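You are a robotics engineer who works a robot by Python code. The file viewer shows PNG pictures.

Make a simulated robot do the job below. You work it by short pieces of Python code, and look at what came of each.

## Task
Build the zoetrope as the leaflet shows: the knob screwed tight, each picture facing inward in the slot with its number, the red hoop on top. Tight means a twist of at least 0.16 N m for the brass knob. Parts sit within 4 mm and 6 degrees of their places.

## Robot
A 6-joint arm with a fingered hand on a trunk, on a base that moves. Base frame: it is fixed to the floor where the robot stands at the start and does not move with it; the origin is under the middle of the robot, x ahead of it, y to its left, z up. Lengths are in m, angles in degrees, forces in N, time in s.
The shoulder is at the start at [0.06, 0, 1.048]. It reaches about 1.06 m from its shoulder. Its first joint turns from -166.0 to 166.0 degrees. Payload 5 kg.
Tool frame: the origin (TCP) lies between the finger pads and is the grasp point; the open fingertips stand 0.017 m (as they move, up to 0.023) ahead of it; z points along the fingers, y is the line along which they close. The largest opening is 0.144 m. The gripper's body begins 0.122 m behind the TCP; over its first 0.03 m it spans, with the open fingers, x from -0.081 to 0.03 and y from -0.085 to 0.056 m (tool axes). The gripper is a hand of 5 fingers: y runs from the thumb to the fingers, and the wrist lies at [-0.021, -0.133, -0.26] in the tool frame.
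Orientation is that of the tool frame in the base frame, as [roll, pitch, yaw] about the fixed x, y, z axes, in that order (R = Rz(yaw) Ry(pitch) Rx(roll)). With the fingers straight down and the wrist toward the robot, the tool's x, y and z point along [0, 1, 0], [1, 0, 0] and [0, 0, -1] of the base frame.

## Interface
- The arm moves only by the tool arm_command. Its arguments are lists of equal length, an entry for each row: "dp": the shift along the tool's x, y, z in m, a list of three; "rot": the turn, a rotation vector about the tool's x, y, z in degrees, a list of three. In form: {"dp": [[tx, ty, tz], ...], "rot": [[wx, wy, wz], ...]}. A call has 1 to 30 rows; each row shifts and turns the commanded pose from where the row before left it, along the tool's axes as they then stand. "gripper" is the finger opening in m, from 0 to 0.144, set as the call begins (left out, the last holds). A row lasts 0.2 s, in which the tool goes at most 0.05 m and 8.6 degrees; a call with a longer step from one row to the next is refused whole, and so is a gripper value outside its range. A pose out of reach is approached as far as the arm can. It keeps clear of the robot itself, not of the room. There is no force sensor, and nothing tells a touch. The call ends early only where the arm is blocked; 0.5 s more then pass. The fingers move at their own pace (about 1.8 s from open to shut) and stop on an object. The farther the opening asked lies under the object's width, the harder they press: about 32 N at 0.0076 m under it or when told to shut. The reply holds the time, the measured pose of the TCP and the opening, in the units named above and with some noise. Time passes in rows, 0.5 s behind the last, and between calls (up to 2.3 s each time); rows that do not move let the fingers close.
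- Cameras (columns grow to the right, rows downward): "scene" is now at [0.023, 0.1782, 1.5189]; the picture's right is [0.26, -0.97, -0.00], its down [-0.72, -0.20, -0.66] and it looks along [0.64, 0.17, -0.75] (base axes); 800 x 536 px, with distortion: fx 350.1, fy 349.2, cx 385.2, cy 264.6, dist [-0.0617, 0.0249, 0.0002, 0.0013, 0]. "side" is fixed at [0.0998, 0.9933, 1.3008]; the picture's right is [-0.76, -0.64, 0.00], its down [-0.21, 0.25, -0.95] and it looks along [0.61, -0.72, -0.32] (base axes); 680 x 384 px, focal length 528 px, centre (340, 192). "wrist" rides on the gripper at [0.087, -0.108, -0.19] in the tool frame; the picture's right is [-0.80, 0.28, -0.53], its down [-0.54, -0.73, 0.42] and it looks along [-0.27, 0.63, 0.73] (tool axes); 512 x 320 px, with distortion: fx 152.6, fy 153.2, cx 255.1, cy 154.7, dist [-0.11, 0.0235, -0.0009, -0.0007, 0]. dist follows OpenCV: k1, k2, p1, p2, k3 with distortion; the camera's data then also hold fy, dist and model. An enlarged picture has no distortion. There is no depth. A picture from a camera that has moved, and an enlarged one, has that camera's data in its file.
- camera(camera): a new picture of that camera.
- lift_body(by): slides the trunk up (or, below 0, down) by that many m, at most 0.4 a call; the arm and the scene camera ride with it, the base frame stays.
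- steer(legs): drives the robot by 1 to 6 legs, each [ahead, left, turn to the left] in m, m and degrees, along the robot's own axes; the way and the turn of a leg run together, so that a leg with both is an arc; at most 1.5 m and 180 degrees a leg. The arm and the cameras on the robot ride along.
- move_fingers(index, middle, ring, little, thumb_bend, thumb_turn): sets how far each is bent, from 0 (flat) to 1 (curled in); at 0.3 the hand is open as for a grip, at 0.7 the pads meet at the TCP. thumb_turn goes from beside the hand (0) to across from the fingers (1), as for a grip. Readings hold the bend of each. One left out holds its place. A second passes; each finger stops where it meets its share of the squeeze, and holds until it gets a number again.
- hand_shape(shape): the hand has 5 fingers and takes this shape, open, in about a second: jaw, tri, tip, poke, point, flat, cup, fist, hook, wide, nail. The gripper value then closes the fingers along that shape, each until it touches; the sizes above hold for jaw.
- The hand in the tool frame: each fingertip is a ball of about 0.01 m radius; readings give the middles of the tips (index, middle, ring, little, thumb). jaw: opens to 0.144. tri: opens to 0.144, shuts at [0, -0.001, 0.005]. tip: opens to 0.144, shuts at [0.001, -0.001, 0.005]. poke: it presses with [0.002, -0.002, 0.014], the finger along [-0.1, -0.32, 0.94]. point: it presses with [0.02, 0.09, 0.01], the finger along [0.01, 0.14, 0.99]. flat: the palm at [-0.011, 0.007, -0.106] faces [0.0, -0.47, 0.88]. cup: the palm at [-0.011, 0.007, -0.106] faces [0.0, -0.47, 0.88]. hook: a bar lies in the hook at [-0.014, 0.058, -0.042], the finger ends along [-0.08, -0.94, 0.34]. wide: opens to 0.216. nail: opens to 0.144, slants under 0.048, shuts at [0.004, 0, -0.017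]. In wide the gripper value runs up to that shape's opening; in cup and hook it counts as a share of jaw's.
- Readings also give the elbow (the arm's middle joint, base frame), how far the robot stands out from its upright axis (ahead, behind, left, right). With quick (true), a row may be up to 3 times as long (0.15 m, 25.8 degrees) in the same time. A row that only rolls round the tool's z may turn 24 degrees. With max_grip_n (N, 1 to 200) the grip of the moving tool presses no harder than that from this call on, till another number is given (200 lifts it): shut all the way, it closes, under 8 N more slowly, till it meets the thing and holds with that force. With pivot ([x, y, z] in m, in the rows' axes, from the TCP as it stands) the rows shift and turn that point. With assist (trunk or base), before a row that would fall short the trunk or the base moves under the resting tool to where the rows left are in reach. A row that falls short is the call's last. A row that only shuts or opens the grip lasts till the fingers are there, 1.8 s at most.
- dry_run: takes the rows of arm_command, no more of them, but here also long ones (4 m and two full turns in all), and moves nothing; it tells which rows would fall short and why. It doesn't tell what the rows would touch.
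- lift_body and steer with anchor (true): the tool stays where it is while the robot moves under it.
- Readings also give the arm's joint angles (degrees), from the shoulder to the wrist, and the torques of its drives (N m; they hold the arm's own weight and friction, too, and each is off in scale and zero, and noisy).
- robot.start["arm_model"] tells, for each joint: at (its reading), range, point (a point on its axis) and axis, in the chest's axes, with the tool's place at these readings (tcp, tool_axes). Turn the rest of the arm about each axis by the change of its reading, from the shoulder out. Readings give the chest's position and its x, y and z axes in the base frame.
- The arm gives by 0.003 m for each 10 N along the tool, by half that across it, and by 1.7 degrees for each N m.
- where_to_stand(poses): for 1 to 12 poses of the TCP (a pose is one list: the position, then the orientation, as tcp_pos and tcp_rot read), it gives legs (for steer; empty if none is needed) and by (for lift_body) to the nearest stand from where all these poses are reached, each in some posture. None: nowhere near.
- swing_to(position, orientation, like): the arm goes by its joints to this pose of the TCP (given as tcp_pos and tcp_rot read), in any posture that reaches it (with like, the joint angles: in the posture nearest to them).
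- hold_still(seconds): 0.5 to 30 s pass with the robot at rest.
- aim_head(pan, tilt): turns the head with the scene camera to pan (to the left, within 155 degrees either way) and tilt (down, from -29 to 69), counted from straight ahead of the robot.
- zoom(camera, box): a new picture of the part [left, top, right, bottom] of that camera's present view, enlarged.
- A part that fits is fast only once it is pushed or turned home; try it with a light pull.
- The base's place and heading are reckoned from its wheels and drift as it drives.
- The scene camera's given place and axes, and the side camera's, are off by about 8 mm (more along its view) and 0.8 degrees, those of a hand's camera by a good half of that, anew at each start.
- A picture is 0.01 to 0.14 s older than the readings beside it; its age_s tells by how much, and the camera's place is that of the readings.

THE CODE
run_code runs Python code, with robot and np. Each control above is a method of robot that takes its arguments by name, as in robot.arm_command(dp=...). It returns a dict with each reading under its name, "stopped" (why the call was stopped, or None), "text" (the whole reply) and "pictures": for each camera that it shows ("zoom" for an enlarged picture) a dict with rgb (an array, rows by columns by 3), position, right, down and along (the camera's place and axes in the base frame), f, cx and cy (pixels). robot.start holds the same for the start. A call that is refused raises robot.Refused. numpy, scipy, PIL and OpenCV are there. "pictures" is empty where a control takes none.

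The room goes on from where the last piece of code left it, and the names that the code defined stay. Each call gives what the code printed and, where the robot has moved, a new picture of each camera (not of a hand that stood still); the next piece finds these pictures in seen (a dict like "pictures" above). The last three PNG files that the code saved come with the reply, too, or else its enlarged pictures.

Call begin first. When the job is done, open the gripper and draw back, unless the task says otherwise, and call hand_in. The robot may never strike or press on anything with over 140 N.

Request:
begin()

```text
The code runs in /workdir/runs/start0.
time: 0.0
tcp_pos: [0.4843, -0.1943, 1.1603]
tcp_rot: [180.0, 0.0, 90.0]
finger_gap: 0.1435
shape: jaw
bend: [0.3, 0.3, 0.3, 0.3, 0.3, 0.97]
fingertips: [[0.0089, 0.0807, 0.005], [-0.0164, 0.0818, 0.0056], [-0.0385, 0.0831, -0.0001], [-0.0613, 0.0802, -0.0259], [-0.0002, -0.0828, 0.0025]]
joint angles: [36.5, -14.5, 0.0, 107.1, 5.8, 68.9, -63.0]
joint torques: [0.21, -14.22, 1.65, -15.25, 1.57, -1.12, 0.17]
elbow: [0.0192, 0.0302, 1.4035]
trunk travel left (down, up): [-0.457, 0.133]
robot x, y, heading: [0.0014, 0.0003, -0.0]
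stands out: [0.592, 0.319, 0.319, 0.319]
chest position: [0.0017, -0.0003, 1.0471]
chest axes: [[1.0, 0.0, -0.0003], [0.0, 1.0, 0.0], [0.0003, 0.0, 1.0]]
head pan, tilt: [15.2, 48.3]
at 0 s; pictures: scene, wrist, side
```

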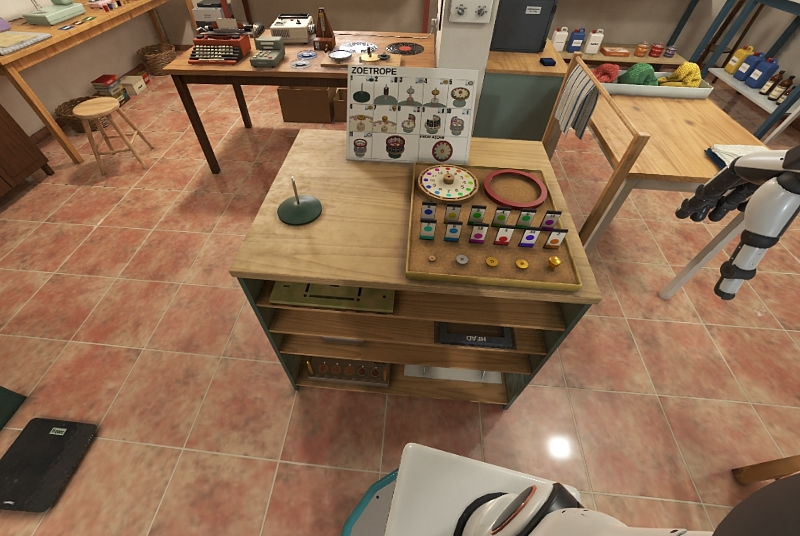

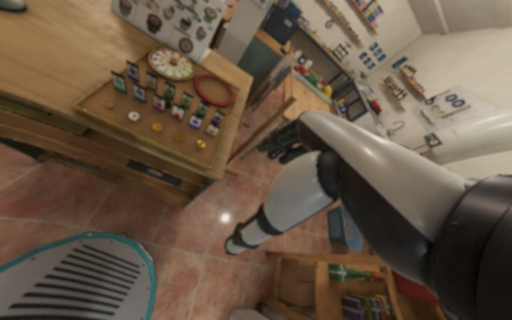

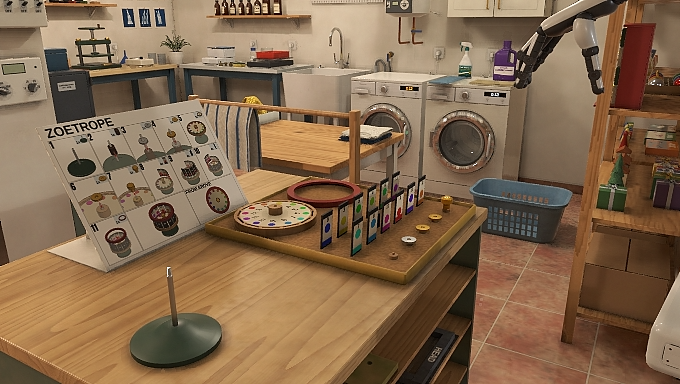

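```python
from PIL import Image
import cv2, json
def sv(p,name,scale=1):
    im=Image.fromarray(np.array(p['rgb']).astype('uint8'))
    if scale!=1: im=im.resize((int(im.width*scale),int(im.height*scale)),Image.LANCZOS)
    im.save(name)
r=robot.zoom(camera='scene',box=[340,60,485,170]); 
print(r['text']); z=r['pictures']['zoom']; print({k:v for k,v in z.items() if k!='rgb'}, z['rgb'].shape)
sv(z,'a.png')
r=robot.zoom(camera='scene',box=[395,155,595,295]); sv(r['pictures']['zoom'],'b.png')
r=robot.zoom(camera='side',box=[30,90,260,280]); sv(r['pictures']['zoom'],'c.png')
print({k:v for k,v in robot.start.items() if k not in('pictures','text')})
```

```text
4.69 times; it has an f, cx and cy of its own
{'position': array([0.023 , 0.1782, 1.5189]), 'right': array([ 2.620e-01, -9.651e-01, -1.000e-04]), 'down': array([-0.7211, -0.1957, -0.6646]), 'along': array([ 0.6414,  0.1742, -0.7472]), 'f': 1643.5, 'cx': 269.7, 'cy': 984.8, 'age_s': 0.095} (538, 800, 3)
{'stopped': None, 'time': 0.0, 'tcp_pos': [0.4843, -0.1943, 1.1603], 'tcp_rot': [180.0, 0.0, 90.0], 'finger_gap': 0.1435, 'shape': 'jaw', 'bend': [0.3, 0.3, 0.3, 0.3, 0.3, 0.97], 'fingertips': [[0.0089, 0.0807, 0.005], [-0.0164, 0.0818, 0.0056], [-0.0385, 0.0831, -0.0001], [-0.0613, 0.0802, -0.0259], [-0.0002, -0.0828, 0.0025]], 'joint angles': [36.5, -14.5, 0.0, 107.1, 5.8, 68.9, -63.0], 'joint torques': [0.21, -14.22, 1.65, -15.25, 1.57, -1.12, 0.17], 'elbow': [0.0192, 0.0302, 1.4035], 'trunk travel left (down, up)': [-0.457, 0.133], 'robot x, y, heading': [0.0014, 0.0003, -0.0], 'stands out': [0.592, 0.319, 0.319, 0.319], 'chest position': [0.0017, -0.0003, 1.0471], 'chest axes': [[1.0, 0.0, -0.0003], [0.0, 1.0, 0.0], [0.0003, 0.0, 1.0]], 'head pan, tilt': [15.2, 48.3], 'arm_model': {'at': [36.52, -14.47, 0.0, 107.11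, 5.84, 68.92, -63.03], 'range': [[-164.0, 164.0], [-84.0, 118.0], [0.0, 0.0], [2.0, 147.0], [-164.0, 164.0], [-164.0, 164.0], [-172.0, 172.0]], 'point': [[0.0597, 0.0, -0.1714], [0.0597, 0.0, 0.0003], [0.0383, 0.0158, 0.103], [0.019, 0.03, 0.3525], [0.1258, -0.0491, 0.3856], [0.3498, -0.2149, 0.3729], [0.3919, -0.2149, 0.317]], 'axis': [[0.0003, 0.0, -1.0], [0.5951, 0.8037, 0.0002], [0.0, 0.0, 0.0], [0.5951, 0.8037, 0.0002], [0.8028, -0.5945, -0.0457], [0.9174, 0.3926, 0.0652], [0.602, 0.0, -0.7985]], 'slides': [False, False, False, False, False, False, False], 'tcp': [0.4832, -0.1936, 0.1127], 'tool_axes': [[0.0002, 1.0, 0.0001], [1.0, -0.0002, 0.0002], [0.0002, 0.0001, -1.0]]}}
at 0 s; pictures: a.png, b.png, c.png
```

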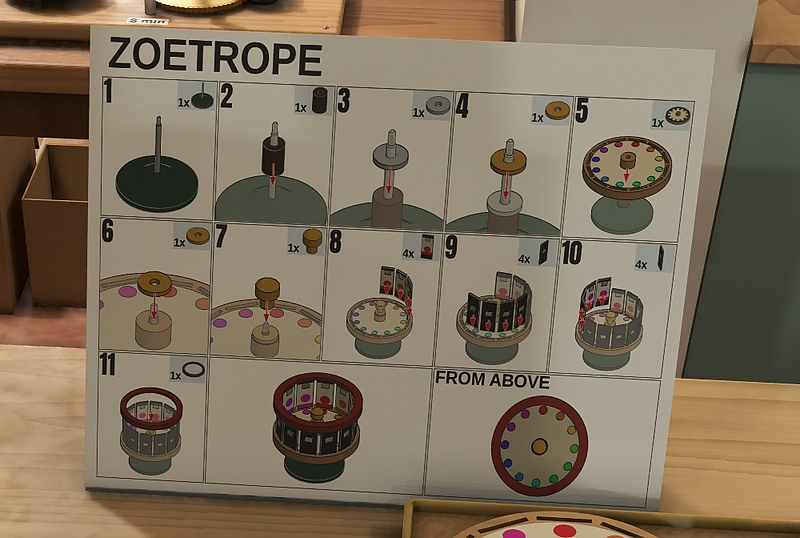

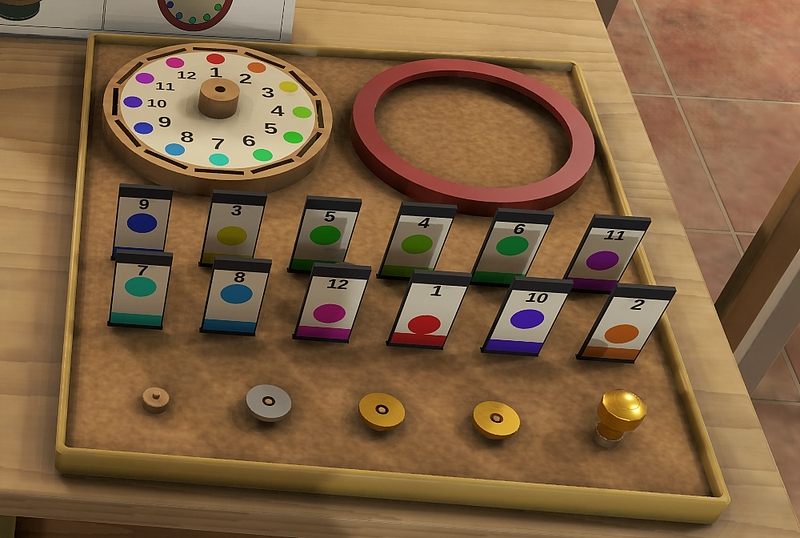

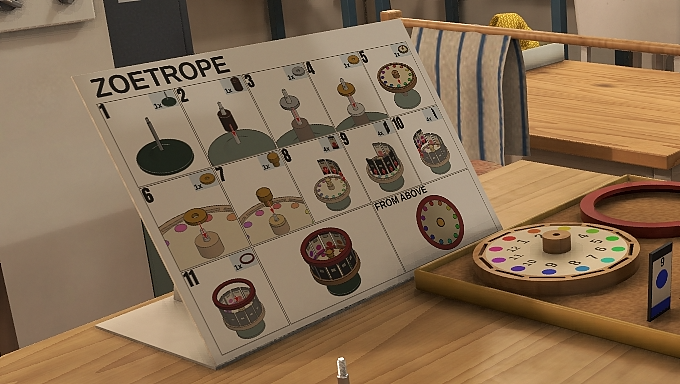

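```python
def zm(cam,box,name):
    r=robot.zoom(camera=cam,box=box); z=r['pictures']['zoom']; sv(z,name); return z
zm('scene',[345,72,420,122],'a.png');zm('scene',[400,72,475,122],'b.png');zm('side',[110,250,240,375],'c.png')
```

```text
at 0 s; pictures: a.png, b.png, c.png
```

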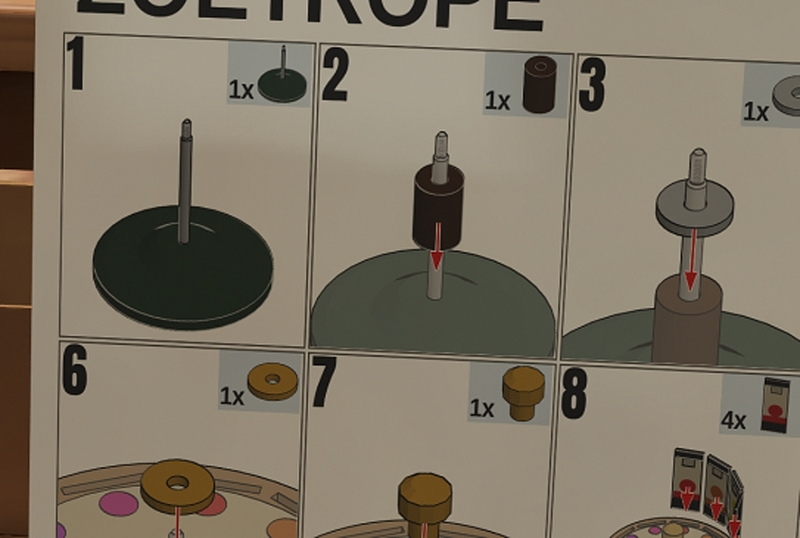

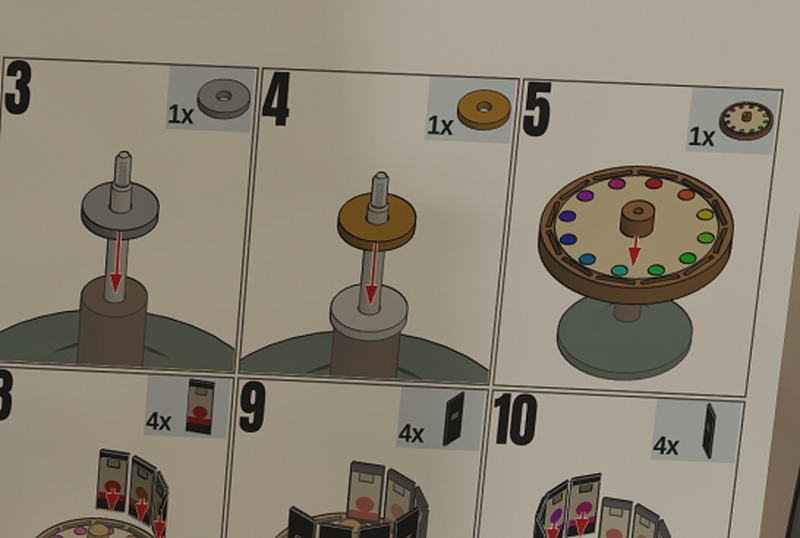

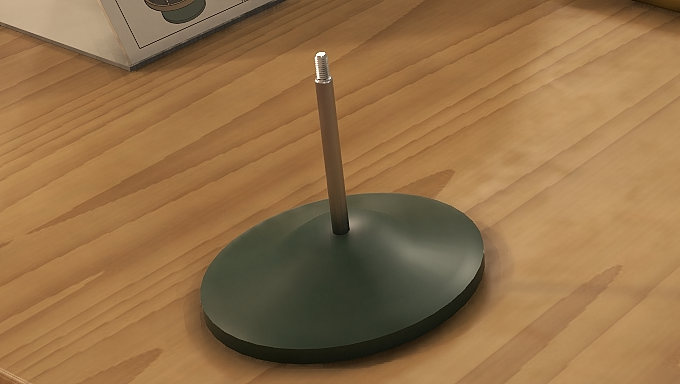

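```python
zm('scene',[345,105,420,165],'a.png');zm('scene',[400,105,475,165],'b.png');zm('side',[310,160,490,290],'c.png')
```

```text
at 0 s; pictures: a.png, b.png, c.png
```

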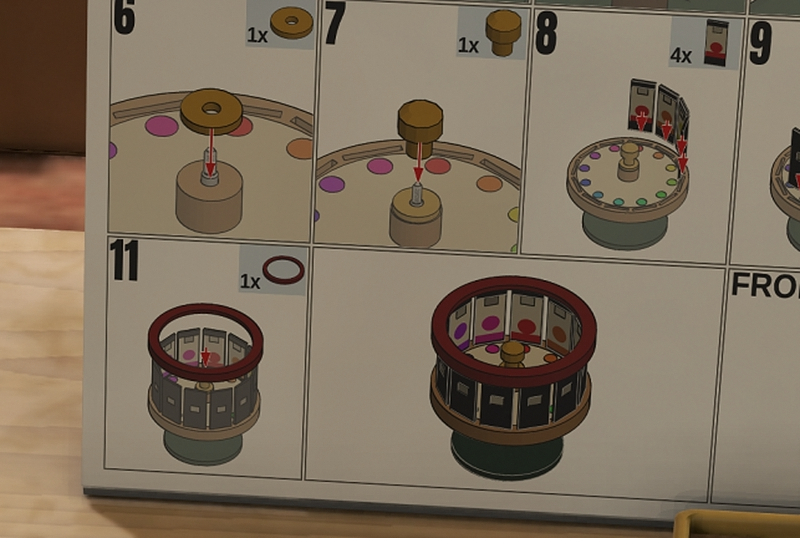

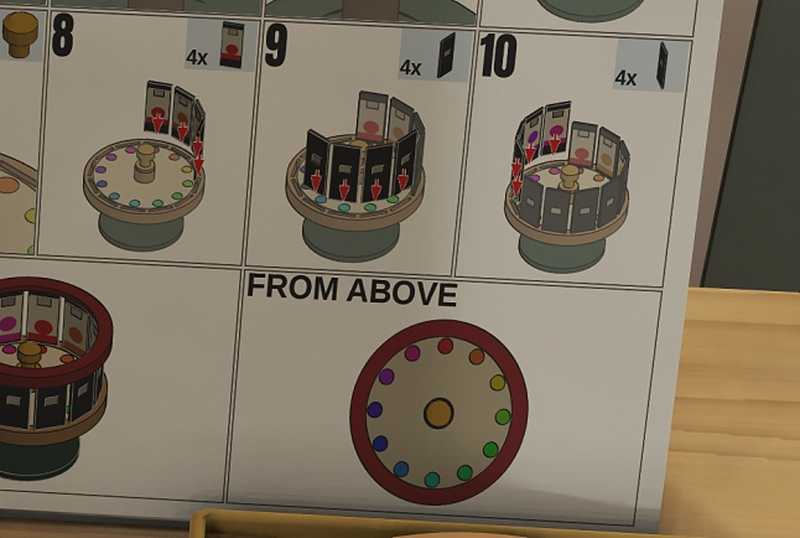

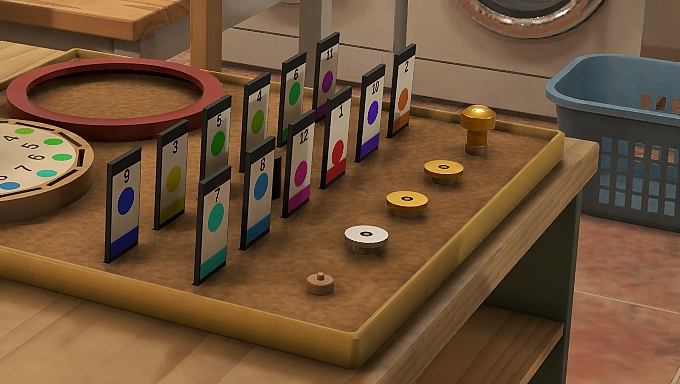

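```python
zm('scene',[445,200,520,255],'a.png');zm('side',[345,195,425,255],'b.png');zm('scene',[420,240,570,280],'c.png')
```

```text
at 0 s; pictures: a.png, b.png, c.png
```

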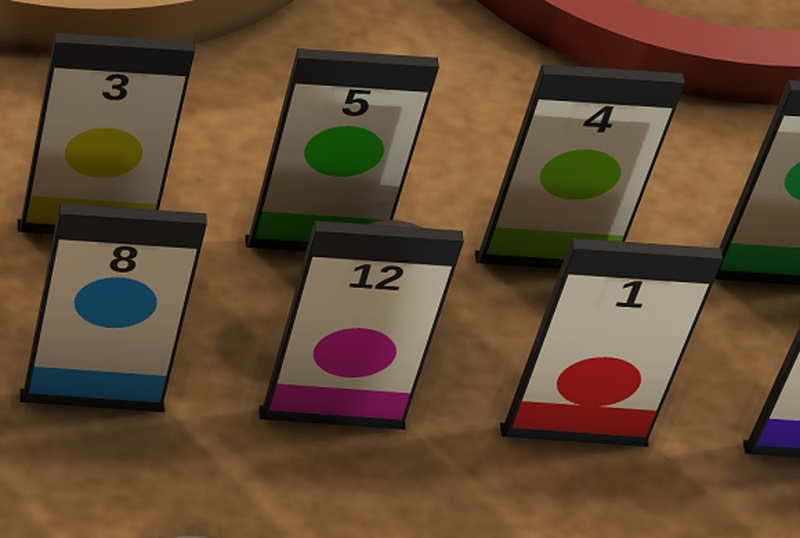

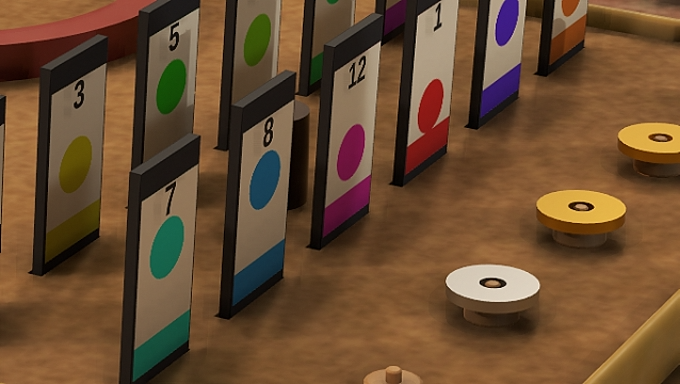

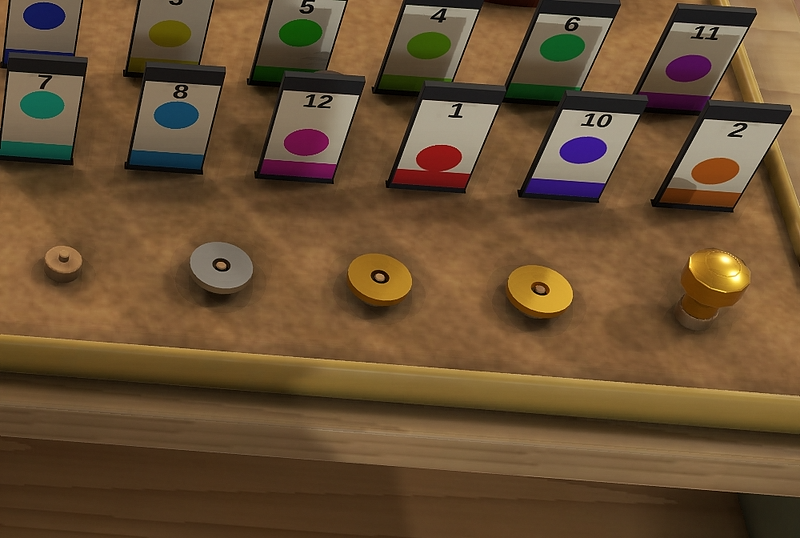

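```python
from scipy.spatial.transform import Rotation as Rot
def ray(p,u,v):
    f=p['f']; fy=p.get('fy',f)
    if 'dist' in p and p['dist'] is not None:
        K=np.array([[f,0,p['cx']],[0,fy,p['cy']],[0,0,1.]])
        xy=cv2.undistortPointsIter(np.array([[[u,v]]],float),K,np.array(p['dist'],float),None,None,(3,100,1e-9))[0,0]
    else: xy=np.array([(u-p['cx'])/f,(v-p['cy'])/fy])
    d=np.array(p['right'])*xy[0]+np.array(p['down'])*xy[1]+np.array(p['along'])
    return np.array(p['position'],float), d/np.linalg.norm(d)
def proj(p,X):
    X=np.atleast_2d(X)-np.array(p['position'])
    c=np.stack([X@np.array(p['right']),X@np.array(p['down']),X@np.array(p['along'])],1)
    f=p['f']; fy=p.get('fy',f)
    K=np.array([[f,0,p['cx']],[0,fy,p['cy']],[0,0,1.]])
    d=np.array(p['dist'],float) if p.get('dist') is not None else np.zeros(5)
    return cv2.projectPoints(c,np.zeros(3),np.zeros(3),K,d)[0][:,0,:]
def tri(rays):
    A=np.zeros((3,3));b=np.zeros(3)
    for o,d in rays:
        M=np.eye(3)-np.outer(d,d);A+=M;b+=M@o
    X=np.linalg.solve(A,b)
    return X,[np.linalg.norm(np.cross(X-o,d)) for o,d in rays]
def onz(p,u,v,z):
    o,d=ray(p,u,v); return o+d*(z-o[2])/d[2]
S0=robot.start['pictures']
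print({k:{a:b for a,b in v.items() if a!='rgb'} for k,v in S0.items()})
for n,a,b in [('spindle top',(292.7,176.5),(169,267)),('peg',(431.7,258),(394,253.5)),('steel',(462,259),(408.5,239)),('br1',(492,261.5),(422.5,227)),('br2',(522,264),(435,217)),('knob',(555,259),(447,197)),('hub',(448.5,175),(275,204)),('tableFR',(602,297),(488,209)),('c7',(427,221.5),(357,221))]:
    X,e=tri([ray(S0['scene'],*a),ray(S0['side'],*b)]); print(n,X.round(4),np.round(e,4))
```

```text
{'scene': {'position': array([0.023 , 0.1782, 1.5189]), 'right': array([ 2.620e-01, -9.651e-01, -1.000e-04]), 'down': array([-0.7211, -0.1957, -0.6646]), 'along': array([ 0.6414,  0.1742, -0.7472]), 'f': 350.1, 'cx': 385.2, 'cy': 264.6, 'fy': 349.2, 'dist': array([-0.0617,  0.0249,  0.0002,  0.0013,  0.    ]), 'model': 'radial', 'age_s': 0.095}, 'wrist': {'position': array([ 0.3759, -0.1067,  1.3494]), 'right': array([ 0.2845, -0.7962,  0.5341]), 'down': array([-0.7254, -0.543 , -0.4231]), 'along': array([ 0.6268, -0.2671, -0.732 ]), 'f': 152.6, 'cx': 255.1, 'cy': 154.7, 'fy': 153.2, 'dist': array([-0.11  ,  0.0235, -0.0009, -0.0007,  0.    ]), 'model': 'radial', 'age_s': 0.097}, 'side': {'position': array([0.0998, 0.9933, 1.3008]), 'right': array([-0.7647, -0.6444,  0.    ]), 'down': array([-0.2073,  0.246 , -0.9468]), 'along': array([ 0.6101, -0.7241, -0.3217]), 'f': 527.5, 'cx': 340.0, 'cy': 192.0, 'age_s': 0.066}}
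spindle top [0.7314 0.6318 0.9642] [0.01 0.01]
peg [0.6218 0.2209 0.8682] [0.009 0.009]
steel [0.6371 0.1469 0.8693] [0.0091 0.0091]
br1 [0.6491 0.0733 0.869 ] [0.0088 0.0088]
br2 [ 6.616e-01 -4.000e-04  8.671e-01] [0.0092 0.0092]
knob [ 0.6726 -0.0713  0.8941] [0.0094 0.0094]
hub [0.9446 0.2289 0.8989] [0.0115 0.0115]
tableFR [ 0.6256 -0.1979  0.8404] [0.0119 0.0119]
c7 [0.689  0.2504 0.9268] [0.0082 0.0082]
at 0 s; pictures: none, as the robot has not moved
```

```python
import time
for n,a in [('FL',(230,272)),('FR',(602,297)),('BL',(301,129)),('BR',(541,141)),('leafL',(347,160)),('leafR',(467,165)),('hoop',(515,187))]:
    print(n,onz(S0['scene'],*a,0.845).round(3))
AM=robot.start['arm_model']
def fk(q):
    # chest frame
    T=np.eye(4); pts=[]
    for i in range(7):
        p=np.array(AM['point'][i]); pts.append((T@np.r_[p,1])[:3])
        if i==2: continue
        a=np.array(AM['axis'][i]);a/=np.linalg.norm(a)
        R=Rot.from_rotvec(a*np.radians(q[i]-AM['at'][i])).as_matrix()
        M=np.eye(4);M[:3,:3]=R;M[:3,3]=p-R@p;T=T@M
    E=np.eye(4);E[:3,:3]=np.array(AM['tool_axes']).T;E[:3,3]=AM['tcp']
    return T@E,np.array(pts)
from scipy.optimize import least_squares
idx=[0,1,3,4,5,6]
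lo=np.array([AM['range'][i][0] for i in idx]);hi=np.array([AM['range'][i][1] for i in idx])
def ik(p,R,q0):
    def f(x):
        q=np.zeros(7);q[idx]=x;T,_=fk(q)
        return np.r_[(T[:3,3]-p)*1000,np.degrees(Rot.from_matrix(T[:3,:3]@R.T).as_rotvec())*3]
    s=least_squares(f,np.clip(np.array(q0)[idx],lo+.01,hi-.01),bounds=(lo,hi),max_nfev=60)
    q=np.zeros(7);q[idx]=s.x
    return q,np.linalg.norm(s.fun)
def Rdown(yaw): # yaw: heading of tool y (thumb->fingers) in base
    return Rot.from_euler('xyz',[180,0,90+yaw],degrees=True).as_matrix()
t=time.time()
for dist in (0.5,0.62,0.8):
  for zz in (-0.12,):
    print('dist',dist,zz)
    for sg in (1,-1):
        q=np.array(AM['at']); q,e=ik(np.array([0.06+dist,0,zz]),Rdown(0),q)
        for yaw in range(0,181,15):
            q,e=ik(np.array([0.06+dist,0,zz]),Rdown(sg*yaw),q)
            if e>1: print(' fail',sg*yaw,q.round(0));break
            if yaw%45==0: print(' ',sg*yaw,q.round(0))
print(time.time()-t)
```

```text
FL [0.473 0.712 0.845]
FR [ 0.637 -0.199  0.845]
BL [1.218 0.853 0.845]
BR [ 1.376 -0.076  0.845]
leafL [1.046 0.596 0.845]
leafR [1.126 0.182 0.845]
hoop [1.039 0.017 0.845]
dist 0.5 -0.12
  0 [  3.  -4.   0. 131.   2.  19. -14.]
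  45 [  15.    6.    0.  119.   34.   52. -105.]
  90 [  14.   21.    0.   99.   12.   88. -145.]
 fail 135 [   5.   29.    0.   86.  -15.  108. -172.]
  0 [  3.  -4.   0. 131.   2.  19. -14.]
  -45 [-11.   1.   0. 125. -61.  49.  78.]
  -90 [-16.  15.   0. 108. -63.  86.  97.]
  -135 [-11.  29.   0.  88. -59. 116. 111.]
  -180 [ -2.  36.   0.  76. -47. 131. 134.]
dist 0.62 -0.12
  0 [  3.  14.   0. 109.  -1.  23. -12.]
  45 [ 11.  23.   0.  96.  29.  55. -98.]
  90 [  12.   40.    0.   70.    7.   97. -141.]
 fail 120 [   8.   51.    0.   51.  -15.  125. -172.]
  0 [  3.  14.   0. 109.  -1.  23. -12.]
  -45 [ -9.  18.   0. 104. -58.  51.  70.]
  -90 [-13.  33.   0.  82. -65.  93.  87.]
  -135 [ -9.  51.   0.  52. -74. 137.  91.]
 fail -165 [ -4.  59.   0.  38. -82. 164.  93.]
dist 0.8 -0.12
  0 [  2.  42.   0.  67.  -8.  40. -13.]
  45 [  9.  57.   0.  41.  13.  73. -85.]
 fail 60 [  10.   73.    0.   12.    5.   97. -100.]
  0 [  2.  42.   0.  67.  -8.  40. -13.]
  -45 [ -7.  48.   0.  57. -53.  65.  49.]
 fail -90 [-10.  73.   0.  12. -76. 116.  57.]
3.090881109237671
at 0 s; pictures: none, as the robot has not moved
```

```python
r=robot.steer(legs=[[0.0,0.24,0],[0.16,0,10]])
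print(r['text'])
r=robot.aim_head(pan=0,tilt=45)
print(r['text'])
```

```text
time: 3.1
tcp_pos: [0.6708, 0.1514, 1.1604]
tcp_rot: [180.0, 0.0, 100.2]
finger_gap: 0.1437
shape: jaw
bend: [0.3, 0.3, 0.3, 0.3, 0.3, 0.97]
fingertips: [[0.0089, 0.0807, 0.005], [-0.0164, 0.0818, 0.0056], [-0.0385, 0.0831, -0.0001], [-0.0609, 0.08, -0.0273], [-0.0002, -0.0828, 0.0025]]
joint angles: [36.5, -14.4, 0.0, 107.1, 5.8, 69.0, -63.0]
joint torques: [0.49, -14.08, 1.56, -15.21, 1.63, -1.09, 0.21]
elbow: [0.1765, 0.2868, 1.4022]
trunk travel left (down, up): [-0.457, 0.133]
robot x, y, heading: [0.1597, 0.2548, 10.2]
stands out: [0.592, 0.319, 0.319, 0.319]
chest position: [0.1609, 0.2574, 1.0484]
chest axes: [[0.9843, 0.1763, -0.0004], [-0.1763, 0.9843, 0.0], [0.0004, 0.0001, 1.0]]
head pan, tilt: [15.2, 48.3]
time: 4.3
tcp_pos: [0.6707, 0.1512, 1.1605]
tcp_rot: [179.9, 0.0, 100.2]
finger_gap: 0.1437
shape: jaw
bend: [0.3, 0.3, 0.3, 0.3, 0.3, 0.97]
fingertips: [[0.0089, 0.0807, 0.005], [-0.0164, 0.0818, 0.0056], [-0.0385, 0.0831, -0.0001], [-0.0609, 0.08, -0.0273], [-0.0002, -0.0828, 0.0025]]
joint angles: [36.5, -14.4, 0.0, 107.1, 5.8, 69.0, -63.1]
joint torques: [0.4, -14.38, 1.37, -15.37, 1.6, -1.07, 0.23]
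elbow: [0.1765, 0.2868, 1.4022]
trunk travel left (down, up): [-0.457, 0.133]
robot x, y, heading: [0.1598, 0.2549, 10.1]
stands out: [0.592, 0.319, 0.319, 0.319]
chest position: [0.1608, 0.2574, 1.0484]
chest axes: [[0.9844, 0.1761, -0.0003], [-0.1761, 0.9844, 0.0], [0.0003, 0.0, 1.0]]
head pan, tilt: [0.0, 45.0]
at 4 s; pictures: scene, wrist, side
```

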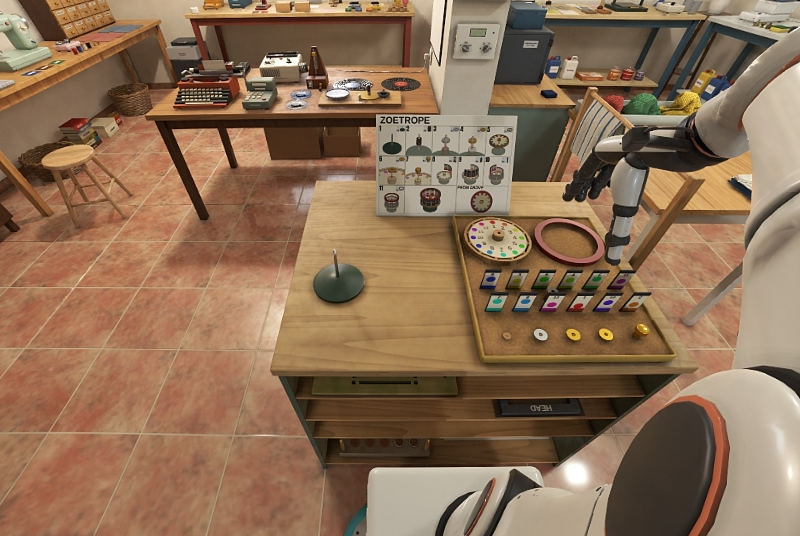

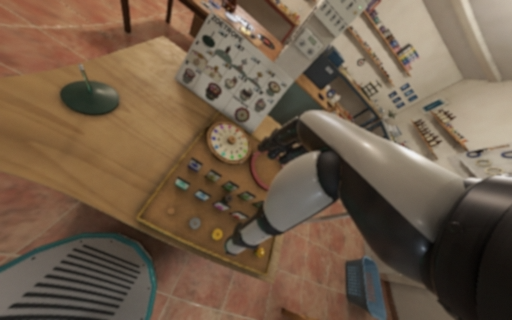

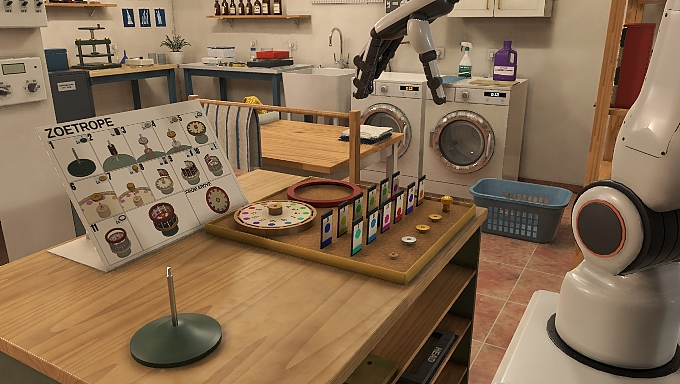

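```python
LAST={'r':r}
def pose_of(r): return np.array(r['tcp_pos'],float),Rot.from_euler('xyz',r['tcp_rot'],degrees=True).as_matrix()
def short(r):
    return 't=%.1f tcp=%s rot=%s gap=%s q=%s stop=%s trunk=%s'%(r['time'],r['tcp_pos'],r['tcp_rot'],r['finger_gap'],r['joint angles'],r['stopped'],r['chest position'][2])
r=robot.hand_shape(shape='tip'); print(r['text'])
r=robot.arm_command(dp=[[0,0,0]]*2,rot=[[0,0,0]]*2,gripper=0.04); print(r['text'])
zm('side',[330,0,480,120],'a.png');zm('scene',[470,255,660,350],'b.png');zm('scene',[540,120,700,270],'c.png')
```

```text
time: 5.2
tcp_pos: [0.6705, 0.1512, 1.1608]
tcp_rot: [179.9, 0.0, 100.2]
finger_gap: 0.137
shape: tip
bend: [0.31, 0.9, 0.92, 0.93, 0.31, 0.97]
fingertips: [[0.0014, 0.0811, 0.0043], [-0.0128, -0.0048, -0.0611], [-0.0366, -0.0105, -0.0718], [-0.0518, -0.0141, -0.0813], [-0.0002, -0.0828, 0.0025]]
joint angles: [36.5, -14.5, 0.0, 107.1, 5.8, 68.9, -62.9]
joint torques: [0.3, -13.67, 1.45, -15.03, 1.57, -1.09, 0.14]
elbow: [0.1727, 0.2885, 1.3989]
trunk travel left (down, up): [-0.457, 0.133]
robot x, y, heading: [0.1598, 0.2548, 10.1]
stands out: [0.577, 0.319, 0.319, 0.319]
chest position: [0.1607, 0.2574, 1.0484]
chest axes: [[0.9844, 0.1761, -0.0003], [-0.1761, 0.9844, 0.0], [0.0003, 0.0001, 1.0]]
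head pan, tilt: [0.0, 45.0]
time: 7.4
tcp_pos: [0.6706, 0.1512, 1.1605]
tcp_rot: [179.9, 0.0, 100.2]
finger_gap: 0.04
shape: tip
bend: [0.58, 0.93, 0.95, 0.96, 0.59, 1.0]
fingertips: [[0.0002, 0.0292, 0.0061], [-0.012, -0.0043, -0.0664], [-0.0351, -0.0104, -0.0785], [-0.0521, -0.012, -0.0874], [0.0003, -0.0311, 0.0043]]
joint angles: [36.5, -14.4, 0.0, 107.1, 5.8, 69.0, -63.1]
joint torques: [0.39, -14.37, 1.55, -15.05, 1.49, -1.04, 0.19]
elbow: [0.1746, 0.2911, 1.4019]
joints allow a turn about the tool's z of: [150.0, -80.0]
trunk travel left (down, up): [-0.457, 0.133]
robot x, y, heading: [0.1598, 0.2549, 10.1]
stands out: [0.55, 0.319, 0.319, 0.319]
chest position: [0.1608, 0.2574, 1.0484]
chest axes: [[0.9844, 0.1761, -0.0003], [-0.1761, 0.9844, 0.0], [0.0003, 0.0, 1.0]]
head pan, tilt: [0.0, 45.0]
at 7 s; pictures: scene, wrist, side, a.png, b.png, c.png
```

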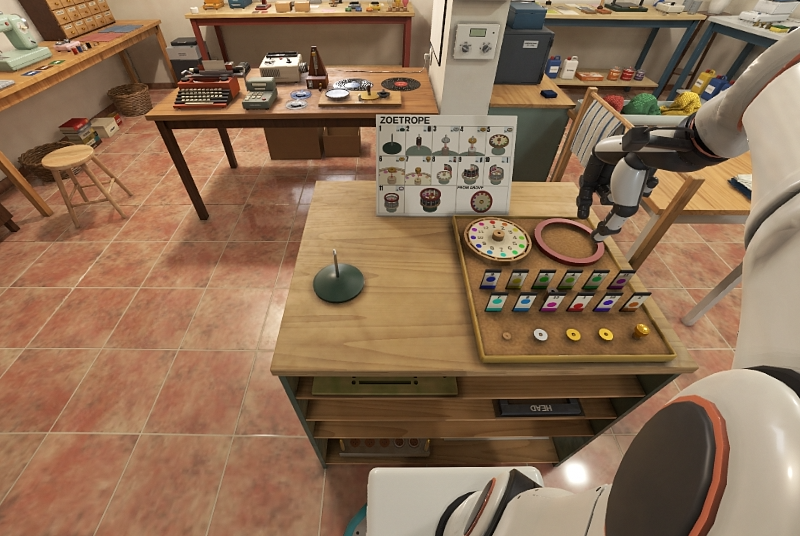

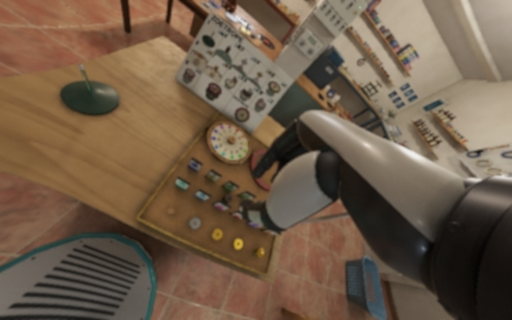

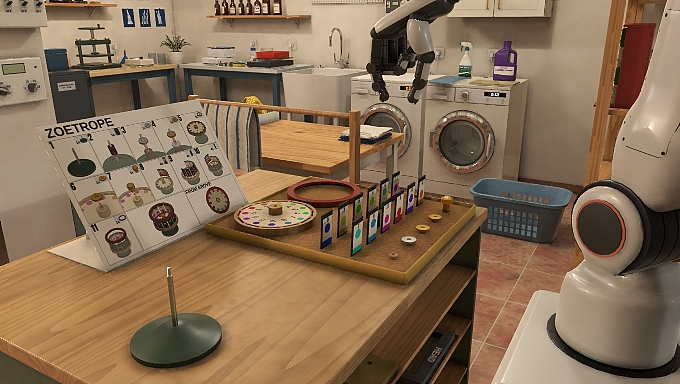

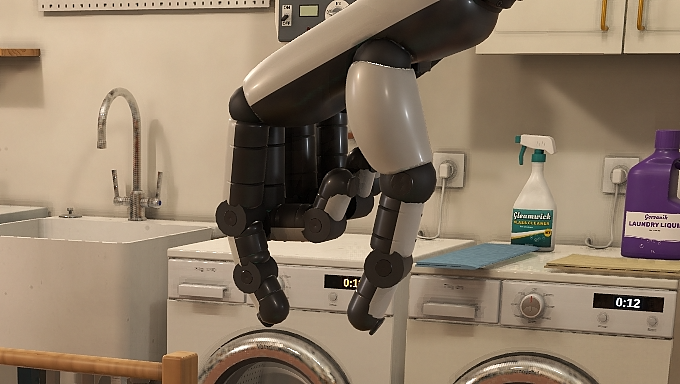

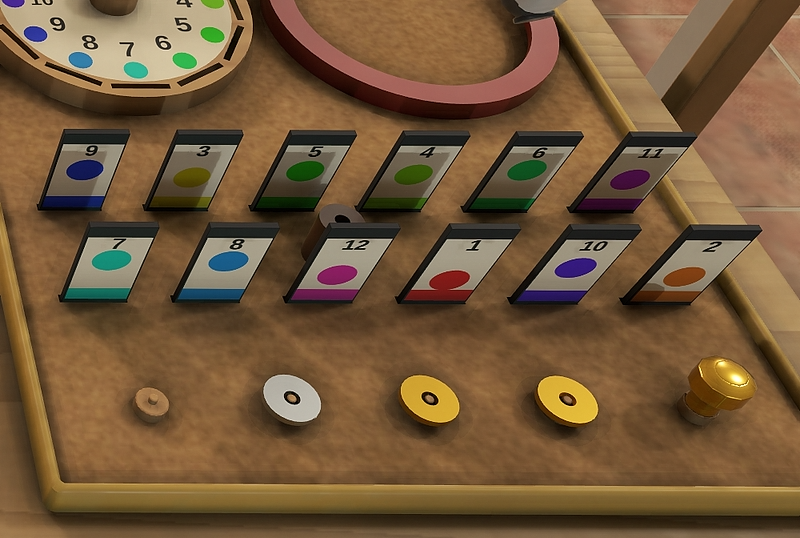

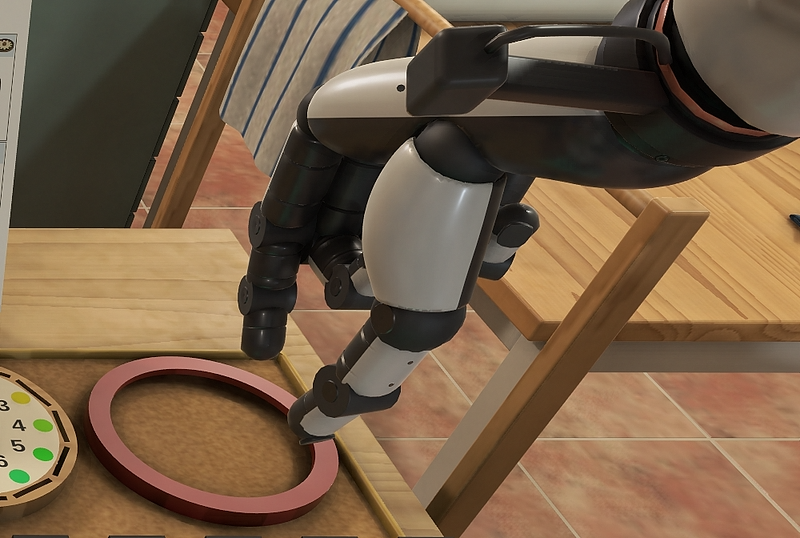

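```python
SIZE={'scene':(800,536),'side':(680,384),'wrist':(512,320)}
OFF={c:np.zeros(6) for c in SIZE}
def fix(p,cam,off=None):
    off=OFF[cam] if off is None else off
    R=np.stack([p['right'],p['down'],p['along']],1); U,_,Vt=np.linalg.svd(R); R=U@Vt
    R2=R@Rot.from_rotvec(off[3:]).as_matrix()
    q=dict(p); q['position']=np.array(p['position'])+R@off[:3]; q['right'],q['down'],q['along']=R2.T
    q['raw']={k:np.array(p[k]) for k in('position','right','down','along')}; q['cam']=cam
    return q
def refix(p):
    q=dict(p); q.update(p['raw']); return fix(q,p['cam'])
def cam(c): return fix(robot.camera(camera=c)['pictures'][c],c)
def look(c,X,mag=6,full=None):
    full=full or cam(c); W,H=SIZE[c]
    u,v=proj(full,X)[0]; w=W/mag;h=H/mag
    l=min(max(u-w/2,0),W-w);t=min(max(v-h/2,0),H-h)
    z=robot.zoom(camera=c,box=[int(round(l)),int(round(t)),int(round(l+w)),int(round(t+h))])['pictures']['zoom']
    return fix(z,c)
t=time.time()
D0=np.array([0.945,0.229,0.875])
zs=[look(c,D0) for c in SIZE]
for z,n in zip(zs,'abc'): sv(z,n+'.png'); print({k:v for k,v in z.items() if k not in('rgb','raw')},z['rgb'].shape)
print(time.time()-t)
for i in range(4):
    p=cam('scene'); w=cam('wrist'); print(p['raw']['position'],p['raw']['along'],w['raw']['position'],w['raw']['along'])
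```

```text
{'position': array([0.162 , 0.4165, 1.5239]), 'right': array([ 1.76263861e-01, -9.84342954e-01,  7.30044302e-06]), 'down': array([-0.6965315 , -0.12473142, -0.70660168]), 'along': array([ 0.6955393 ,  0.12454326, -0.70761152]), 'f': 2053.3, 'cx': -278.5, 'cy': 404.0, 'age_s': 0.096, 'cam': 'scene'} (538, 800, 3)
{'position': array([0.0998, 0.9933, 1.3008]), 'right': array([-7.64713645e-01, -6.44370267e-01,  1.06651619e-05]), 'down': array([-0.20730326,  0.2460038 , -0.94684079]), 'along': array([ 0.61011343, -0.72406429, -0.32170252]), 'f': 3165.1, 'cx': 745.0, 'cy': 90.0, 'age_s': 0.067, 'cam': 'side'} (384, 680, 3)
{'position': array([0.5504, 0.2193, 1.3489]), 'right': array([ 0.41910548, -0.73384696,  0.53462065]), 'down': array([-0.61876191, -0.66177041, -0.42331268]), 'along': array([ 0.66444285, -0.15339023, -0.73142815]), 'f': 885.8, 'cx': 397.4, 'cy': 235.4, 'age_s': 0.098, 'cam': 'wrist'} (320, 512, 3)
9.513256311416626
[0.162  0.4165 1.5239] [ 0.6955  0.1245 -0.7076] [0.5504 0.2193 1.3489] [ 0.6644 -0.1534 -0.7314]
[0.162  0.4165 1.5239] [ 0.6955  0.1245 -0.7076] [0.5504 0.2193 1.3489] [ 0.6644 -0.1534 -0.7314]
[0.162  0.4165 1.5239] [ 0.6955  0.1245 -0.7076] [0.5504 0.2193 1.3489] [ 0.6644 -0.1534 -0.7314]
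[0.162  0.4165 1.5239] [ 0.6955  0.1245 -0.7076] [0.5504 0.2193 1.3489] [ 0.6644 -0.1534 -0.7314]
at 7 s; pictures: a.png, b.png, c.png
```

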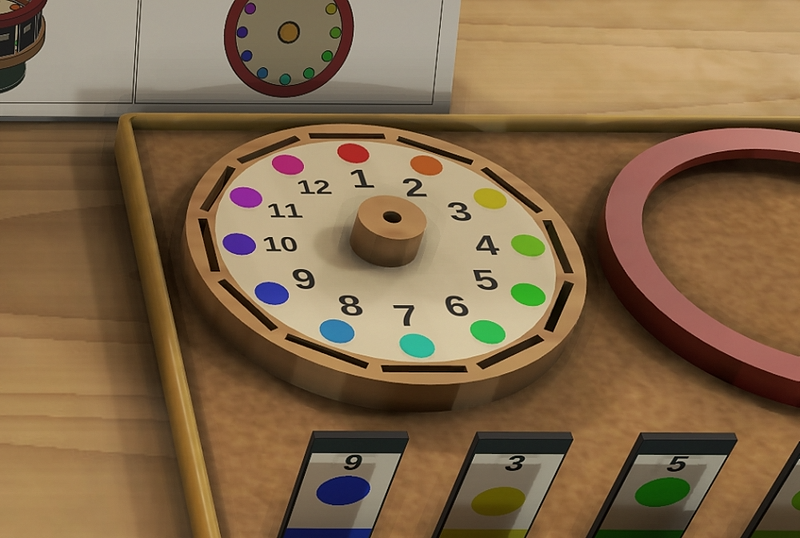

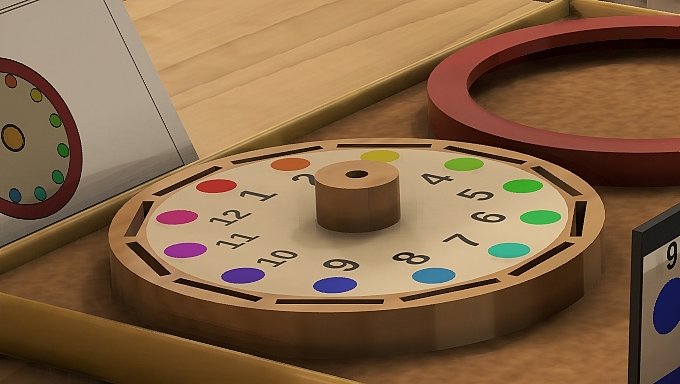

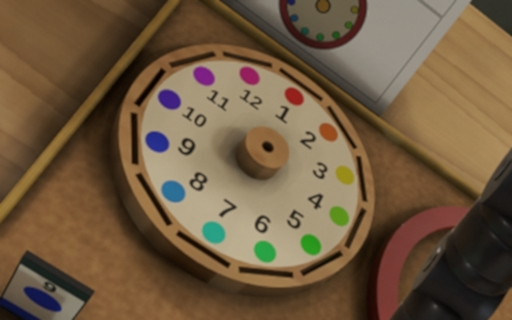

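```python
def blob(z,u,v,rmax=45,thr=0.5):
    img=np.array(z['rgb']).astype('uint8');H,W=img.shape[:2]
    u=int(round(u));v=int(round(v))
    if not(3<u<W-4 and 3<v<H-4): return None
    lab=cv2.cvtColor(img.astype(np.float32)/255,cv2.COLOR_RGB2LAB)
    c0=np.median(lab[v-1:v+2,u-1:u+2].reshape(-1,3),0)
    x0,x1,y0,y1=max(u-rmax,0),min(u+rmax,W),max(v-rmax,0),min(v+rmax,H)
    w=np.array([0.5,1,1])
    d=np.linalg.norm((lab[y0:y1,x0:x1]-c0)*w,axis=2)
    m=(d<10).astype('uint8');n,l=cv2.connectedComponents(m);m=(l==l[v-y0,u-x0])&(m>0)
    if m.sum()<8: return None
    for it in range(2):
        ring=(cv2.dilate(m.astype('uint8'),np.ones((9,9)))>0)&~(cv2.dilate(m.astype('uint8'),np.ones((5,5)))>0)
        if ring.sum()<5: return None
        db=np.median(d[ring]); m=(d<thr*db).astype('uint8');n,l=cv2.connectedComponents(m);m=(l==l[v-y0,u-x0])&(m>0)
    if m.sum()<8 or m[0].any() or m[-1].any() or m[:,0].any() or m[:,-1].any(): return None
    ys,xs=np.nonzero(m);C=np.cov(xs,ys)
    fill=m.sum()/(4*np.pi*np.sqrt(max(np.linalg.det(C),1e-6)))
    return dict(uv=np.array([xs.mean()+x0,ys.mean()+y0]),area=m.sum(),fill=fill,c=c0,db=db)
seeds={'scene':[(353,153),(426,165),(490,198),(527,245),(528,294),(487,332),(417,345),(337,331),(271,293),(239,244),(246,197),(287,164)],
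'side':[(216,186),(290,164),None,(463,164),(523,186),(540,217),(509,250),(433,275),(335,285),(243,275),(185,250),(176,217)],
'wrist':[(294,96),(328,132),(344,175),(339,216),(310,245),(265,251),(214,232),(173,191),(157,141),(169,99),(204,75),(249,75)]}
OBS=[]
def strip(z): return {k:v for k,v in z.items() if k!='rgb'}
for z in zs:
    for i,s in enumerate(seeds[z['cam']]):
        if s is None: continue
        b=blob(z,*s); 
        if b: OBS.append((strip(z),'d%d'%(i+1),b['uv']))
        print(z['cam'],i+1,None if b is None else (b['uv'].round(1),b['area'],round(b['fill'],3)))
PT={}
def initpts():
    for n in set(o[1] for o in OBS):
        rs=[ray(refix(o[0]),*o[2]) for o in OBS if o[1]==n]
        if len(rs)>=2: PT[n]=tri(rs)[0]
def ba(verbose=True):
    initpts(); names=sorted(PT); obs=[o for o in OBS if o[1] in PT]
    cams=list(SIZE); ni={n:i for i,n in enumerate(names)}
    Rr=[];
    for o in obs:
        R=np.stack([o[0]['raw'][k] for k in('right','down','along')],1);U,_,Vt=np.linalg.svd(R);Rr.append(U@Vt)
    Rr=np.array(Rr);Pr=np.array([o[0]['raw']['position'] for o in obs]);ci=np.array([cams.index(o[0]['cam']) for o in obs]);pi=np.array([ni[o[1]] for o in obs])
    xy=np.array([[(o[2][0]-o[0]['cx'])/o[0]['f'],(o[2][1]-o[0]['cy'])/o[0]['f']] for o in obs])
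    sig=np.array([[.008]*3+[np.radians(.8)]*3,[.008]*3+[np.radians(.8)]*3,[.005]*3+[np.radians(.5)]*3])
    def res(x):
        off=x[:18].reshape(3,6);P=x[18:].reshape(-1,3)
        dR=Rot.from_rotvec(off[:,3:]).as_matrix()
        c=np.einsum('nji,nj->ni',Rr,P[pi]-Pr)-off[ci,:3]
        c=np.einsum('nji,nj->ni',dR[ci],c)
        return (c[:,:2]-xy*c[:,2:])*1000
    def f(x): return np.r_[res(x).ravel()/0.4,(x[:18]/sig.ravel())]
    x0=np.r_[np.concatenate([OFF[c] for c in cams]),np.concatenate([PT[n] for n in names])]
    s=least_squares(f,x0,loss='soft_l1',f_scale=2,x_scale=0.001)
    for i,c in enumerate(cams): OFF[c]=s.x[6*i:6*i+6]
    for n in names: PT[n]=s.x[18+3*ni[n]:21+3*ni[n]]
    e=res(s.x)
    if verbose:
        cov=np.linalg.inv(s.jac.T@s.jac); sd=np.sqrt(np.diag(cov))
        for i,c in enumerate(cams): print(c,(OFF[c][:3]*1000).round(1),np.degrees(OFF[c][3:]).round(2),'sd',(sd[6*i:6*i+3]*1000).round(1),'rms mm',np.sqrt((e[ci==i]**2).mean()).round(2),(ci==i).sum())
    return obs,e
obs,e=ba()
for i in range(1,13): print(i,PT['d%d'%i].round(4))
```

```text
scene 1 (array([352.7, 152.8]), np.int64(479), np.float64(0.998))
scene 2 (array([425.9, 165. ]), np.int64(483), np.float64(0.998))
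scene 3 (array([489.7, 198.1]), np.int64(525), np.float64(0.998))
scene 4 (array([527.6, 245.1]), np.int64(566), np.float64(0.998))
scene 5 (array([527.7, 294.1]), np.int64(612), np.float64(0.999))
scene 6 (array([487.3, 331.6]), np.int64(645), np.float64(0.999))
scene 7 (array([416.7, 345.3]), np.int64(663), np.float64(0.999))
scene 8 (array([336.5, 330.8]), np.int64(642), np.float64(0.998))
scene 9 (array([271.3, 292.9]), np.int64(593), np.float64(0.998))
scene 10 (array([238.9, 243.7]), np.int64(553), np.float64(0.998))
scene 11 (array([245.5, 196.9]), np.int64(525), np.float64(0.998))
scene 12 (array([287.5, 164.4]), np.int64(502), np.float64(0.998))
side 1 (array([215.9, 185.7]), np.int64(435), np.float64(0.998))
side 2 (array([289.9, 163.9]), np.int64(404), np.float64(0.998))
side 4 (array([463.5, 163.9]), np.int64(411), np.float64(0.998))
side 5 (array([522.5, 185.7]), np.int64(438), np.float64(0.998))
side 6 (array([540.1, 216.9]), np.int64(477), np.float64(0.998))
side 7 (array([508.5, 249.9]), np.int64(515), np.float64(0.999))
side 8 (array([433.2, 275.3]), np.int64(543), np.float64(0.998))
side 9 (array([334.6, 284.7]), np.int64(548), np.float64(0.998))
side 10 (array([242.6, 275.2]), np.int64(535), np.float64(0.998))
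side 11 (array([184.9, 249.9]), np.int64(505), np.float64(0.999))
side 12 (array([176.5, 216.9]), np.int64(473), np.float64(0.998))
wrist 1 (array([293.7,  96. ]), np.int64(233), np.float64(0.997))
wrist 2 (array([327.9, 131.8]), np.int64(229), np.float64(0.995))
wrist 3 (array([344.4, 174.7]), np.int64(255), np.float64(0.996))
wrist 4 (array([338.7, 215.7]), np.int64(283), np.float64(0.997))
wrist 5 (array([310.4, 244.2]), np.int64(318), np.float64(0.997))
wrist 6 (array([264.5, 251.2]), np.int64(363), np.float64(0.997))
wrist 7 (array([213.2, 232. ]), np.int64(404), np.float64(0.997))
wrist 8 (array([172.8, 191. ]), np.int64(399), np.float64(0.998))
wrist 9 (array([156.8, 141.5]), np.int64(363), np.float64(0.998))
wrist 10 (array([169. ,  99.1]), np.int64(328), np.float64(0.997))
wrist 11 (array([203.6,  75.8]), np.int64(296), np.float64(0.997))
wrist 12 (array([249. ,  75.4]), np.int64(263), np.float64(0.997))
scene [-1.3  0.3 -2.7] [-0.62  0.26  0.1 ] sd [5.2 5.3 5.2] rms mm 0.03 12
side [-1.6 -2.5  1. ] [ 0.31 -0.28  0.32] sd [6.3 6.8 7.3] rms mm 0.01 11
wrist [-0.6  0.8  1.1] [ 0.13  0.03 -0.12] sd [4.6 4.4 4.6] rms mm 0.03 12
1 [1.0119 0.2436 0.8779]
2 [1.0087 0.2079 0.8777]
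3 [0.9881 0.1787 0.8775]
4 [0.9555 0.1638 0.8775]
5 [0.9196 0.1672 0.8776]
6 [0.8902 0.188  0.8777]
7 [0.8751 0.2205 0.8778]
8 [0.8783 0.2561 0.878 ]
9 [0.899  0.2852 0.8782]
10 [0.9316 0.3001 0.8782]
11 [0.9674 0.2967 0.8781]
12 [0.9967 0.2761 0.8781]
at 7 s; pictures: none, as the robot has not moved
```

```python
CMD={}
def sync(r=None):
    r=r or robot.hold_still(seconds=0.5); CMD['p'],CMD['R']=pose_of(r); LAST['r']=r; return r
def rows_to(p0,R0,way,step=0.03,astep=6.0):
    dp=[];ro=[]
    for p1,R1 in way:
        rv=Rot.from_matrix(R0.T@R1).as_rotvec()
        n=int(max(1,np.ceil(np.linalg.norm(p1-p0)/step-1e-6),np.ceil(np.degrees(np.linalg.norm(rv))/astep-1e-6)))
        d=(p1-p0)/n;R=R0
        for i in range(n):
            dp.append((R.T@d).tolist());ro.append(np.degrees(rv/n).tolist());R=R@Rot.from_rotvec(rv/n).as_matrix()
        p0,R0=p1,R1
    return dp,ro
def err(r=None):
    r=r or LAST['r']; p,R=pose_of(r)
    return ((p-CMD['p'])*1000).round(1),np.degrees(Rot.from_matrix(R@CMD['R'].T).as_rotvec()).round(2)
def path(way,step=0.03,astep=6.0,quiet=False,pad=0,**kw):
    way=[(np.array(p,float),R) for p,R in way]
    dp,ro=rows_to(CMD['p'],CMD['R'],way,step,astep)
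    dp+= [[0,0,0]]*pad; ro+=[[0,0,0]]*pad
    for i in range(0,len(dp),30):
        r=robot.arm_command(dp=dp[i:i+30],rot=ro[i:i+30],**kw); LAST['r']=r
        if r['stopped']:
            print('STOPPED',r['text']); CMD['p'],CMD['R']=pose_of(r); raise RuntimeError('stopped')
    CMD['p'],CMD['R']=way[-1]
    if not quiet: print(short(r),'err',*err(r))
    return r
def move(p=None,R=None,**kw):
    return path([(CMD['p'] if p is None else p,CMD['R'] if R is None else R)],**kw)
def dry(way):
    dp,ro=rows_to(CMD['p'],CMD['R'],[(np.array(p,float),R) for p,R in way],0.15,30)
    return robot.dry_run(dp=dp,rot=ro)['text']
def grip(g,n=2,**kw):
    r=robot.arm_command(dp=[[0,0,0]]*n,rot=[[0,0,0]]*n,gripper=g,**kw);LAST['r']=r
    print('grip',r['finger_gap'],r['fingertips'][0],r['fingertips'][4],r['bend'],'err',*err(r)); return r
r=sync(); print(short(r))
def collect(c,names,mag=6,center=None,save=None,tol=25):
    X=np.array([PT[n] for n in names]); z=look(c,X.mean(0) if center is None else center,mag); k=0
    for n,uv in zip(names,proj(z,X)):
        b=blob(z,*uv)
        if b and b['fill']>0.985 and b['area']>40 and np.hypot(*b['c'][1:])>20 and np.linalg.norm(b['uv']-uv)<tol:
            OBS.append((strip(z),n,b['uv']));k+=1
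    if save: sv(z,save)
    print(c,'got',k); return z
DN=['d%d'%i for i in range(1,13)]
def Rt(yaw,tx=0,ty=0): return Rdown(yaw)@Rot.from_euler('xy',[tx,ty],degrees=True).as_matrix()
way=[([0.80,0.15,1.06],Rt(10)),([0.82,0.2,1.06],Rt(55)),([0.85,0.18,1.06],Rt(-40)),([0.75,0.35,1.06],Rt(-80))]
print(dry(way))
move(*way[0]); collect('wrist',DN,4,save='a.png'); ba();
```

```text
t=8.0 tcp=[0.6706, 0.1512, 1.1605] rot=[179.9, 0.0, 100.2] gap=0.0396 q=[36.5, -14.4, 0.0, 107.1, 5.8, 69.0, -63.1] stop=None trunk=1.0484
every row is in reach
fingertips at the last pose, as now bent (base frame): [[0.755, 0.322, 1.054], [0.738, 0.354, 1.127], [0.714, 0.355, 1.139], [0.697, 0.354, 1.147], [0.745, 0.382, 1.056]]
t=10.1 tcp=[0.8013, 0.1518, 1.0577] rot=[180.0, 0.0, 100.2] gap=0.0396 q=[29.8, 6.0, 0.0, 100.1, 12.3, 50.9, -57.1] stop=None trunk=1.0484 err [ 1.3  1.8 -2.3] [-0.   0.   0.2]
wrist got 12
scene [-1.5 -0.9 -2.2] [-0.91  0.36  0.15] sd [4.9 5.  4.8] rms mm 0.04 12
side [-2.3 -2.7  4. ] [ 0.27 -0.04  0.15] sd [6.1 6.5 6.6] rms mm 0.02 11
wrist [-1.5  1.2  0. ] [-0.22 -0.09 -0.17] sd [4.4 4.4 4.3] rms mm 0.04 24
at 10 s; pictures: scene, wrist, side, a.png
```

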